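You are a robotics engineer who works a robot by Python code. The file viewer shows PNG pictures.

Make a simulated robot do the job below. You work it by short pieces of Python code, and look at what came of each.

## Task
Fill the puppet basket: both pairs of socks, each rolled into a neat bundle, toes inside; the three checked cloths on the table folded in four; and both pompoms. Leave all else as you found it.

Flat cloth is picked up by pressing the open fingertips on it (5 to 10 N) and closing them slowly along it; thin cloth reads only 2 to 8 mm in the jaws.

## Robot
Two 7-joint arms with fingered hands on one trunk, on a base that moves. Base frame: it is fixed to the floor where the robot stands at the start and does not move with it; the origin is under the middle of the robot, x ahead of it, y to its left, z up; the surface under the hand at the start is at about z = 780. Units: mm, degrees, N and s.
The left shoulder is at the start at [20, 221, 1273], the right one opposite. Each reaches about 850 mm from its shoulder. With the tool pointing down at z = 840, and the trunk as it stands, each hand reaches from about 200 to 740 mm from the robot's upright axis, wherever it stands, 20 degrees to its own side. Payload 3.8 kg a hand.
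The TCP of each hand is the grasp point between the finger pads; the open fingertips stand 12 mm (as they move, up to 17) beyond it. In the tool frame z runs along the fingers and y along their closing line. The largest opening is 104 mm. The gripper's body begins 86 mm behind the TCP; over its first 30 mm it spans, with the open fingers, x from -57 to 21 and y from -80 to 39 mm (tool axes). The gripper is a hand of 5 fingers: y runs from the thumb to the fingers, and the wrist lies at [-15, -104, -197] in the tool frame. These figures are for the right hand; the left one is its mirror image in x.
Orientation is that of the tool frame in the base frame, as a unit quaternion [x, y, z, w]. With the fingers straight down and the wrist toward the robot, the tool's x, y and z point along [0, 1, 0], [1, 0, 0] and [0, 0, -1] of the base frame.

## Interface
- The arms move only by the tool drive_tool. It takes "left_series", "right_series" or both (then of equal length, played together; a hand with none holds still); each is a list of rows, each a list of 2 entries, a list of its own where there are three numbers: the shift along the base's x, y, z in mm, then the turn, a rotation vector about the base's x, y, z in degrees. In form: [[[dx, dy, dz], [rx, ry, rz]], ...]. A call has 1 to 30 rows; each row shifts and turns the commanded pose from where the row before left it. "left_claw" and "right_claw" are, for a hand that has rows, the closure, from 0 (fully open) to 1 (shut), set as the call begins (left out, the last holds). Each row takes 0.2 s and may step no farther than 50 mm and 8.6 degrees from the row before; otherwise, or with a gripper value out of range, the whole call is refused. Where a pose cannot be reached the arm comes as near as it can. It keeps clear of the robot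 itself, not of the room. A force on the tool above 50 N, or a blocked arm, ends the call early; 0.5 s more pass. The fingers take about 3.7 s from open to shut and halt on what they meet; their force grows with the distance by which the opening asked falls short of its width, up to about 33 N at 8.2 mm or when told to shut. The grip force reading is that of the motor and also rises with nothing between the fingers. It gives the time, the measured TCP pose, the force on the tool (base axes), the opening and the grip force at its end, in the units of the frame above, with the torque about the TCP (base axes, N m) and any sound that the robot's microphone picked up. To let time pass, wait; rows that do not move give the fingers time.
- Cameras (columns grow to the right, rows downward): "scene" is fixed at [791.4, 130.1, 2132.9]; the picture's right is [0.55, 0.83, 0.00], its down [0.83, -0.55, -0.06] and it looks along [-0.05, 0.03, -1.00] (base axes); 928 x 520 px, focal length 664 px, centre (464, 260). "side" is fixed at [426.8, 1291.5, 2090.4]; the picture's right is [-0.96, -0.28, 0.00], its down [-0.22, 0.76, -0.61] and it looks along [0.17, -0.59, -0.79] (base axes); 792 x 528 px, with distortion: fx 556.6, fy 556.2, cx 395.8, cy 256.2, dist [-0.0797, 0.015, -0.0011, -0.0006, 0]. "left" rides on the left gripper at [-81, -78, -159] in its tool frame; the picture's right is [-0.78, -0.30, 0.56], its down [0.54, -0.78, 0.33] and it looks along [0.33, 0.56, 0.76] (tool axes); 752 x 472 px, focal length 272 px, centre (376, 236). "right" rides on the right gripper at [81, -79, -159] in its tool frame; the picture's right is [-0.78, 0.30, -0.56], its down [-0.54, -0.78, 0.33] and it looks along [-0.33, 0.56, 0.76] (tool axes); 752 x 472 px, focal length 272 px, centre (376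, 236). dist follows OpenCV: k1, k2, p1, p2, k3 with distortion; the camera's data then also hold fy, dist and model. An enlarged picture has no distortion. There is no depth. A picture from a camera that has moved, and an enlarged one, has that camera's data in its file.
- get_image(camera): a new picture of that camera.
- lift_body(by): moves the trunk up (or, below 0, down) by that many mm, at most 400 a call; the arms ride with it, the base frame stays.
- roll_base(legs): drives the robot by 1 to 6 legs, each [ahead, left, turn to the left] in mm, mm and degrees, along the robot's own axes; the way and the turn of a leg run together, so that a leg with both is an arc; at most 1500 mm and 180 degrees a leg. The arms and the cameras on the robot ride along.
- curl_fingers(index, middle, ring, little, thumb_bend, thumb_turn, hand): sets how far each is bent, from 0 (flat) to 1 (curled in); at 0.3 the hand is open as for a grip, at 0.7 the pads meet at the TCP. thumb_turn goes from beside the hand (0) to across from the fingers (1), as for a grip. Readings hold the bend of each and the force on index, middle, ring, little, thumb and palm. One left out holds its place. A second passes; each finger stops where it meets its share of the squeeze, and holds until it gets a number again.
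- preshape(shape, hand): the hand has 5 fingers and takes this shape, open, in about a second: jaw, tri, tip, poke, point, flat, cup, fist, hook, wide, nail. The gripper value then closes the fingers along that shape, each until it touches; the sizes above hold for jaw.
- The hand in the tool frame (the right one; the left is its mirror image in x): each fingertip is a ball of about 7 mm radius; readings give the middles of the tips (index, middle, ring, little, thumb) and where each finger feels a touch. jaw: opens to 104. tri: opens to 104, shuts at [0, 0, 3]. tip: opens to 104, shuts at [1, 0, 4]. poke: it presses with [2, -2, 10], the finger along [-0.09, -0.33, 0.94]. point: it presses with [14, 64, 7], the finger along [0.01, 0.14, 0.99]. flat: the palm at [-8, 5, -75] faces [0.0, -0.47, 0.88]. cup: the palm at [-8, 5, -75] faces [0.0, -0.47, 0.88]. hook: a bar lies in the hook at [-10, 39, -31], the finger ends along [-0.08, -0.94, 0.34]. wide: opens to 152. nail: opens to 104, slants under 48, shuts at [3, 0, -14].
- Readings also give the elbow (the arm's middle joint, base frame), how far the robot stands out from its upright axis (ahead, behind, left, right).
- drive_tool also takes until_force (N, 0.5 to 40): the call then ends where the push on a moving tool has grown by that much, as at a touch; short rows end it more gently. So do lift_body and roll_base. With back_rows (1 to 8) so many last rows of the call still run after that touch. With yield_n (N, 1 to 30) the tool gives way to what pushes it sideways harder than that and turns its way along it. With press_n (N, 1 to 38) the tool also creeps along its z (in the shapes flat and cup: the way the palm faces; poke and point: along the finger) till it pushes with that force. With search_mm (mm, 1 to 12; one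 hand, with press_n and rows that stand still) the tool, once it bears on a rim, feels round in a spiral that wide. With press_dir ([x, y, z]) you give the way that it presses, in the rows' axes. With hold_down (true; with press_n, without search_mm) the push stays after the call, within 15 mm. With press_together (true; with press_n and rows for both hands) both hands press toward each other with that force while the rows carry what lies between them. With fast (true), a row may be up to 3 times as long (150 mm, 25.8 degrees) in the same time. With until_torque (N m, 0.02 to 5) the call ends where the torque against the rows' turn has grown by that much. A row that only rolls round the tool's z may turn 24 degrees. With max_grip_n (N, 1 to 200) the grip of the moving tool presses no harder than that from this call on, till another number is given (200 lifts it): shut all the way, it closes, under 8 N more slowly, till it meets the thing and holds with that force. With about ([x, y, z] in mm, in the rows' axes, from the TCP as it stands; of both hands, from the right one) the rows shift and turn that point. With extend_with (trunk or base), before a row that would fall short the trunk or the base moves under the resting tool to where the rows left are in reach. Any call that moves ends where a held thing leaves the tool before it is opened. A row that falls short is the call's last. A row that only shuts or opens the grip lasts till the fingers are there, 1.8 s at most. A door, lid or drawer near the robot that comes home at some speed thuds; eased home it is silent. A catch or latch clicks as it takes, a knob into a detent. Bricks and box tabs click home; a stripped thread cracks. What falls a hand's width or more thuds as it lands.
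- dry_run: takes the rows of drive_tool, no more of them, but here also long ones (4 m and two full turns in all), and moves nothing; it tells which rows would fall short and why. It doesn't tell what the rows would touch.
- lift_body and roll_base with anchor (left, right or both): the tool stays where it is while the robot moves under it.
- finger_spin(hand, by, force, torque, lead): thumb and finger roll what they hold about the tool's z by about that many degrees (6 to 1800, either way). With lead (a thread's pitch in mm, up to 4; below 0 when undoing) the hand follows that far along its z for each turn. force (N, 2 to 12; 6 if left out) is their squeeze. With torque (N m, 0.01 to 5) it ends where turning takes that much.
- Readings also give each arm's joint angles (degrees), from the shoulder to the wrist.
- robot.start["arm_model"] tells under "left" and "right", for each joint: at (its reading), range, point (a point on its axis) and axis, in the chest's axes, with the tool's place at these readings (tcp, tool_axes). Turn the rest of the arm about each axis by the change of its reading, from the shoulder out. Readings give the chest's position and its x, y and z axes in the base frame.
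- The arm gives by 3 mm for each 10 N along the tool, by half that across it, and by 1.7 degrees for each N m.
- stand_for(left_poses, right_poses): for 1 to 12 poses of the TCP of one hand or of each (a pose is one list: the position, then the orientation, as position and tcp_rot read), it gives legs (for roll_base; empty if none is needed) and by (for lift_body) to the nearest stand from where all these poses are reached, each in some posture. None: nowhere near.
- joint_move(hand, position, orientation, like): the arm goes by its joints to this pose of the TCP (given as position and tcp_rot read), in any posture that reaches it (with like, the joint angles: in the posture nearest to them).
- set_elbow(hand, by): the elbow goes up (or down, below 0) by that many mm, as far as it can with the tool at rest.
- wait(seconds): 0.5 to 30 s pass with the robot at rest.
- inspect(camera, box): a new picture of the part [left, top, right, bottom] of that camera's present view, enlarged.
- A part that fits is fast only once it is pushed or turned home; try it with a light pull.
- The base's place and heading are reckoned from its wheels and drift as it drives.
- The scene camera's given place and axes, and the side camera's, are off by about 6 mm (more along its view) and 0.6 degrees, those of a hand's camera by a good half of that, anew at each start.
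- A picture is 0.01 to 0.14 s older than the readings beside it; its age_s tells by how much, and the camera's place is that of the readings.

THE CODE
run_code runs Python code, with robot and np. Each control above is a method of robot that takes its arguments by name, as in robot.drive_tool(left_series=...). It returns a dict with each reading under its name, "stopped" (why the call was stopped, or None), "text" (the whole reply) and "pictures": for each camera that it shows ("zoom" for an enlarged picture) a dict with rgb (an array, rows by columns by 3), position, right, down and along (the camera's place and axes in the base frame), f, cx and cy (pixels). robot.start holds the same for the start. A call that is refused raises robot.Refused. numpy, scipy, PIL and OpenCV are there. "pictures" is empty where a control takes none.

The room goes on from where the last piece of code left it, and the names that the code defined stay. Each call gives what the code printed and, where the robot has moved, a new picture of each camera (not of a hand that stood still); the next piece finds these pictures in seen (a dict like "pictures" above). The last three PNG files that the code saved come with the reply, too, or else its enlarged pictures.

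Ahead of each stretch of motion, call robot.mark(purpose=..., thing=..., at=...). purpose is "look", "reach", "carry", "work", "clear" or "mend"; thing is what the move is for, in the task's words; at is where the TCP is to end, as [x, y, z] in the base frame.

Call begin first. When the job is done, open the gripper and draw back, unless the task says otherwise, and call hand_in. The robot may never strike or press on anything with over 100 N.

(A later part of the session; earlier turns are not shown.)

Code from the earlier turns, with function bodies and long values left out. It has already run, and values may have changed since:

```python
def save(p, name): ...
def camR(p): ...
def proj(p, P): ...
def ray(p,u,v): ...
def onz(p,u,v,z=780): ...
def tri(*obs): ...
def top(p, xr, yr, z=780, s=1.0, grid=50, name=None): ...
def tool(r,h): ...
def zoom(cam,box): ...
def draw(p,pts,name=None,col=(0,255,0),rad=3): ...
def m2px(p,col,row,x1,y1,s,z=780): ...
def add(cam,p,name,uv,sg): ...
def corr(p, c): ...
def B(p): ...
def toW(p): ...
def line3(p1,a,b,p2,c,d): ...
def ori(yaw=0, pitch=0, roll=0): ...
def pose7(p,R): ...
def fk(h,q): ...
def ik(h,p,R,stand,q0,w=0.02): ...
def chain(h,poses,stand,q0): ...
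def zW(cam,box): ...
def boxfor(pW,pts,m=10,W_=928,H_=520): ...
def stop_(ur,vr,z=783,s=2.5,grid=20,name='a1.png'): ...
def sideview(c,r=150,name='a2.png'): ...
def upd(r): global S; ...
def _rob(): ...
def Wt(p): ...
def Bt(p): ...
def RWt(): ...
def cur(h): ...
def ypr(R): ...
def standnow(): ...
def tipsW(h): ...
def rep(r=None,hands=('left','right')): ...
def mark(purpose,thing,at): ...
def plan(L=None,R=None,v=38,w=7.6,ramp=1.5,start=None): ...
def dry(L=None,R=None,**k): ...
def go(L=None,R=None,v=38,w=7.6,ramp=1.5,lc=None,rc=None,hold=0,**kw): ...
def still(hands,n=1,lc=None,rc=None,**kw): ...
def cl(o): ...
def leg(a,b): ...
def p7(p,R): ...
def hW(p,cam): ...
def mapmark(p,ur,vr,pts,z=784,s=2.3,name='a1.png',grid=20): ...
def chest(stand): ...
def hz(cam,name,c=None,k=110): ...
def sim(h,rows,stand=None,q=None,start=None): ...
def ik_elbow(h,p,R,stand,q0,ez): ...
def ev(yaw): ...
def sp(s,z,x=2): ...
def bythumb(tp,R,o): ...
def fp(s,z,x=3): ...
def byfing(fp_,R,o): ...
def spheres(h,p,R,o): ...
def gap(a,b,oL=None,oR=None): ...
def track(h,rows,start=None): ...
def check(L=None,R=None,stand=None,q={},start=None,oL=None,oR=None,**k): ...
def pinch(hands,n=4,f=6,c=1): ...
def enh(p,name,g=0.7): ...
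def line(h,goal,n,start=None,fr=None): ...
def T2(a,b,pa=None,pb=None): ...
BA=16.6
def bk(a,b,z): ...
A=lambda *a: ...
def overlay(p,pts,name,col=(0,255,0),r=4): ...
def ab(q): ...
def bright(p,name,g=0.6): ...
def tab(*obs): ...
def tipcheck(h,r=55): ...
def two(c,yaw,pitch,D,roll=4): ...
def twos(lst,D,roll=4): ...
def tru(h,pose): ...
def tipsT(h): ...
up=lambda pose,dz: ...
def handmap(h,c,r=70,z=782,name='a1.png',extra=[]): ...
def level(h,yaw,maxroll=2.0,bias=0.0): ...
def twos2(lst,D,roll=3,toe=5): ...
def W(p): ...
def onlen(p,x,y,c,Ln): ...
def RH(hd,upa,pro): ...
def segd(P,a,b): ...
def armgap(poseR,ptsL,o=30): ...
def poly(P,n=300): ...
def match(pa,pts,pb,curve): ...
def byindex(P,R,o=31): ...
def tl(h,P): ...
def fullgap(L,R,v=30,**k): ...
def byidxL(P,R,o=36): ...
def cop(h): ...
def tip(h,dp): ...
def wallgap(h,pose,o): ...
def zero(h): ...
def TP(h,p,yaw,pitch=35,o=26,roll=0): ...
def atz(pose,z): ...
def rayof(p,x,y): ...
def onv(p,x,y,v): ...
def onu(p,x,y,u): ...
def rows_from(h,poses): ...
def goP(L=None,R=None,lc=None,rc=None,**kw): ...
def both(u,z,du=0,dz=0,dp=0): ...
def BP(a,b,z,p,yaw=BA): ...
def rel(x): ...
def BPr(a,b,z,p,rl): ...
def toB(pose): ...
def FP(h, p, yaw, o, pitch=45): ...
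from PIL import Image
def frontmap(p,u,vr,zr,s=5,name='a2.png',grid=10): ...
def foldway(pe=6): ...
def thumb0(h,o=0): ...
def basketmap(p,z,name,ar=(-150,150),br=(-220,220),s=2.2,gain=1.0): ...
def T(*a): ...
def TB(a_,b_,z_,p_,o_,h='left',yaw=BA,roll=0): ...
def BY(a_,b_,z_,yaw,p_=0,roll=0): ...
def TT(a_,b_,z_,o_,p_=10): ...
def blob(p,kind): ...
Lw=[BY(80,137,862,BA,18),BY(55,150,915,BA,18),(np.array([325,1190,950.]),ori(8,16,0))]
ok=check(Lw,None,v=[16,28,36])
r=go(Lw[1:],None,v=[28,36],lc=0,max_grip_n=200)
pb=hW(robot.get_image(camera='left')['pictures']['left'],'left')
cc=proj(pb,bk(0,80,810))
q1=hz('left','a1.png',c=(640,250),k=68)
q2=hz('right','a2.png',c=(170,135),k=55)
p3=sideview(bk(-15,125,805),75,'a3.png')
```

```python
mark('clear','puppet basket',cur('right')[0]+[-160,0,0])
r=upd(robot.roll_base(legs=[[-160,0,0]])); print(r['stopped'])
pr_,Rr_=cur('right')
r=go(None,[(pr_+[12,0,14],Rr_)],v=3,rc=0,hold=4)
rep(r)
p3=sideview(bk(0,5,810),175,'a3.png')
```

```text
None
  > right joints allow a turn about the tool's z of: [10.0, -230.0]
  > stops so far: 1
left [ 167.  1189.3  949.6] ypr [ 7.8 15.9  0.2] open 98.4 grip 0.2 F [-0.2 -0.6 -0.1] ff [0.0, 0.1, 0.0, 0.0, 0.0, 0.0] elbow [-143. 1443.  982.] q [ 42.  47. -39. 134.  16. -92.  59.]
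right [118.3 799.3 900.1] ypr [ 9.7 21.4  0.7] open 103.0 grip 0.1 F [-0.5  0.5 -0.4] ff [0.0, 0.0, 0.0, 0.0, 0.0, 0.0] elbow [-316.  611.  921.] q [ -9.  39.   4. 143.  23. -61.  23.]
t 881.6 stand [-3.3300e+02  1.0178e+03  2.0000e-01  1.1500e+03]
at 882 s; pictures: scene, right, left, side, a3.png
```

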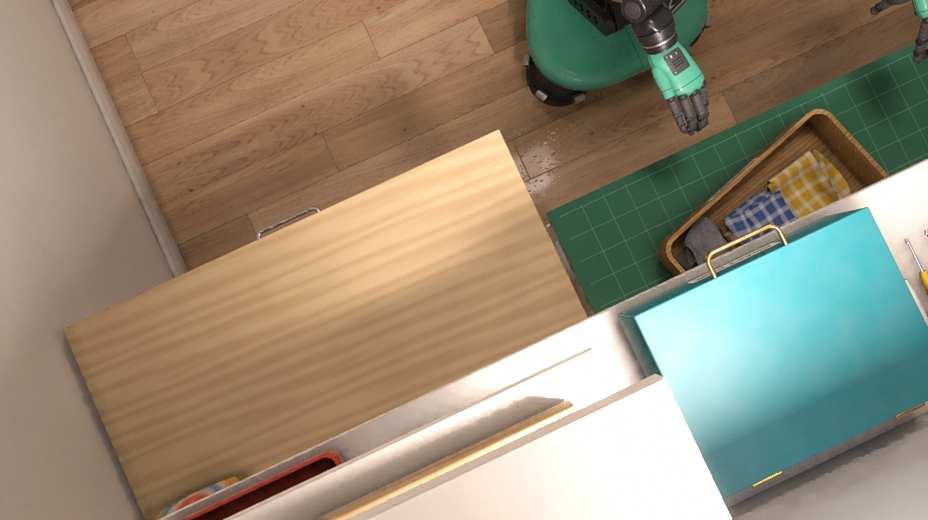

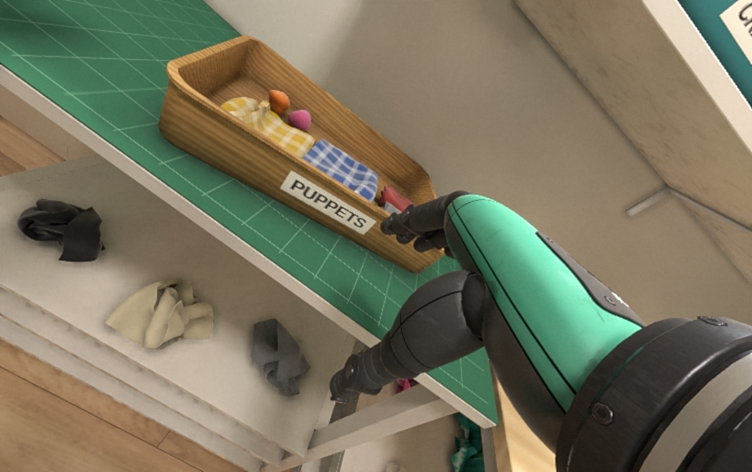

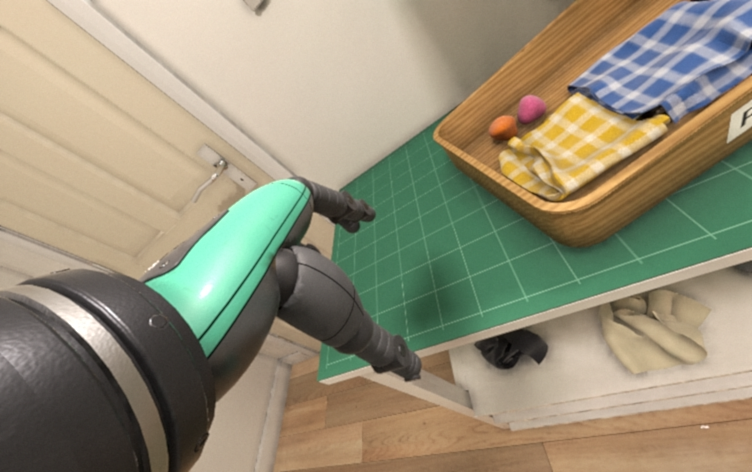

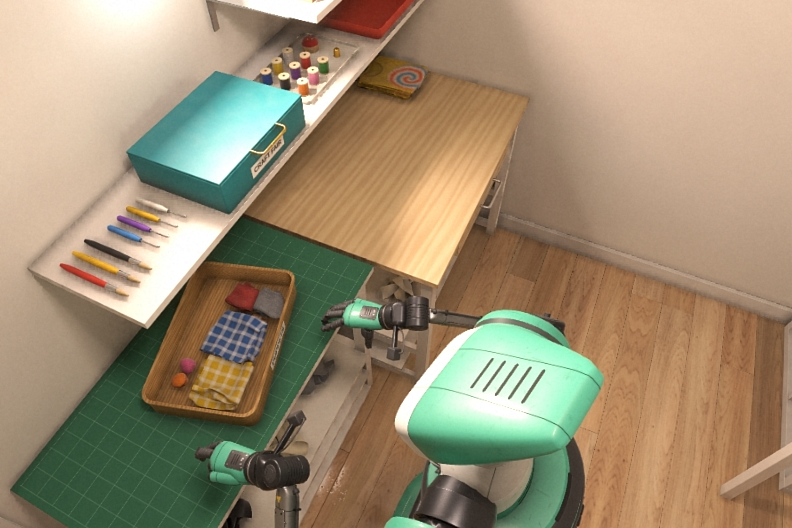

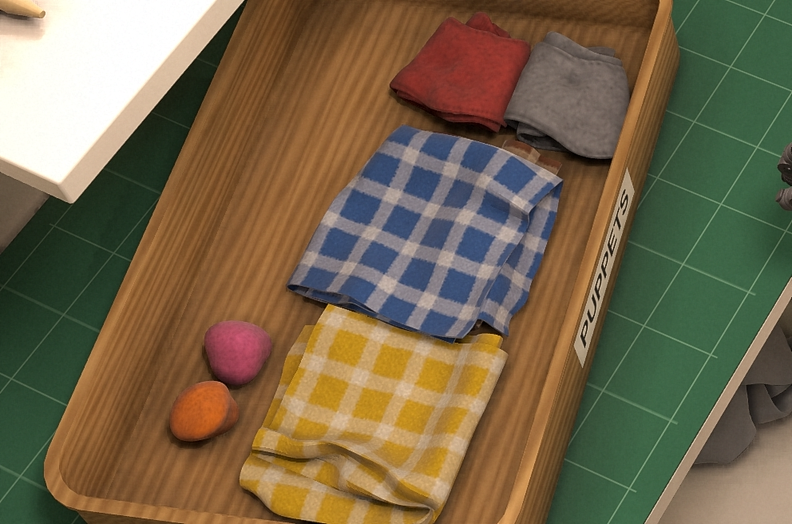

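```python
ims=[]
for cam in('side','scene'):
    a0=np.asarray(robot.start['pictures'][cam]['rgb']).astype(np.uint8); a1=np.asarray(robot.get_image(camera=cam)['pictures'][cam]['rgb']).astype(np.uint8)
    Image.fromarray(np.vstack([a0,a1])).save('a1.png' if cam=='side' else 'a2.png')
```

```text
at 882 s; pictures: a1.png, a2.png
```

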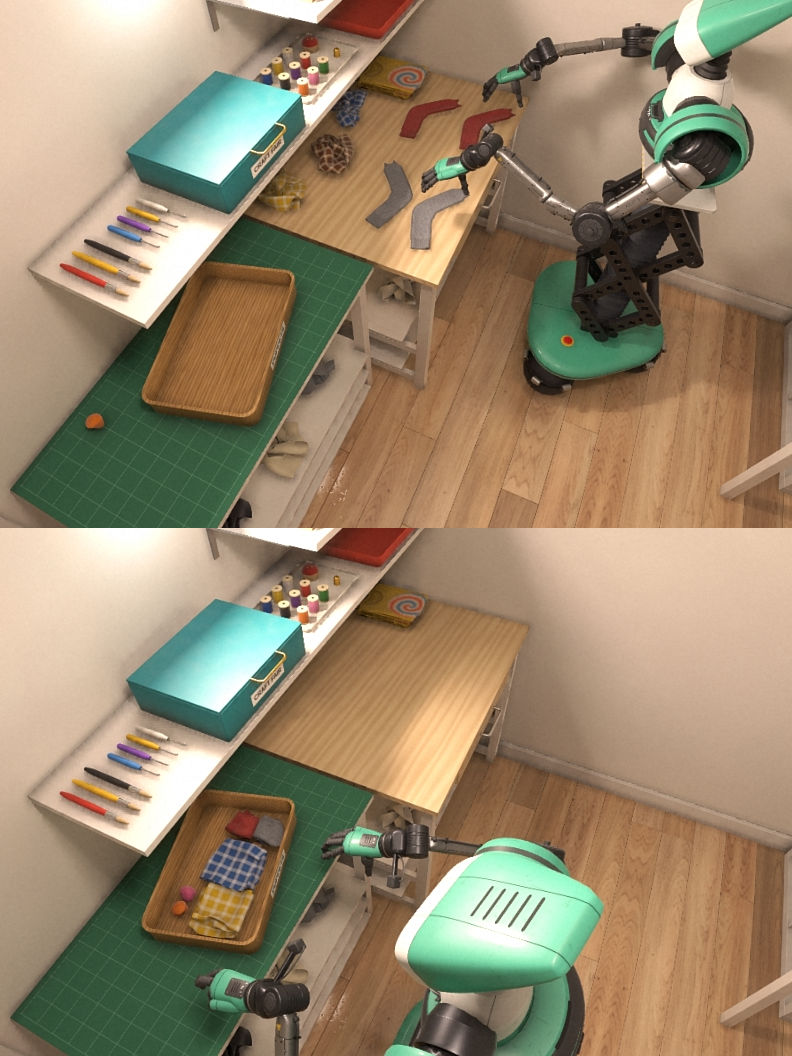

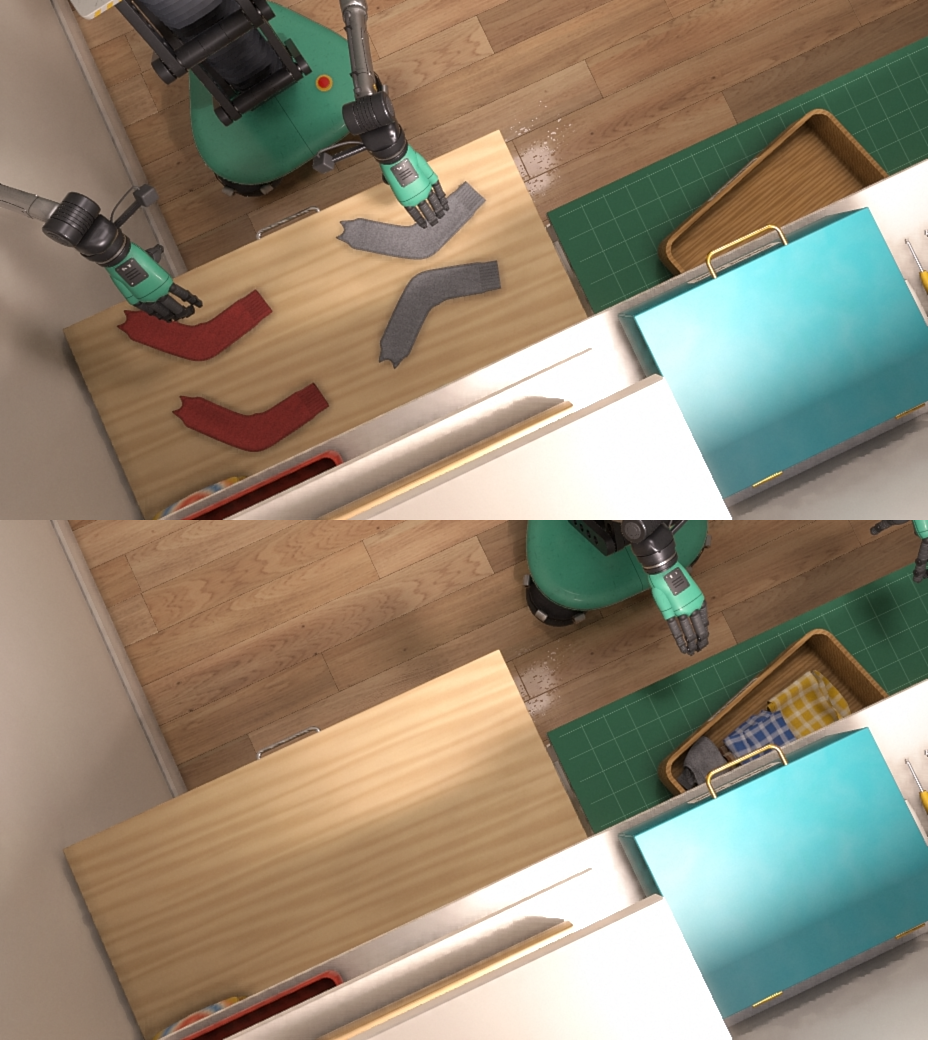

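Request:
hand_in()

```text
Handed in.
```

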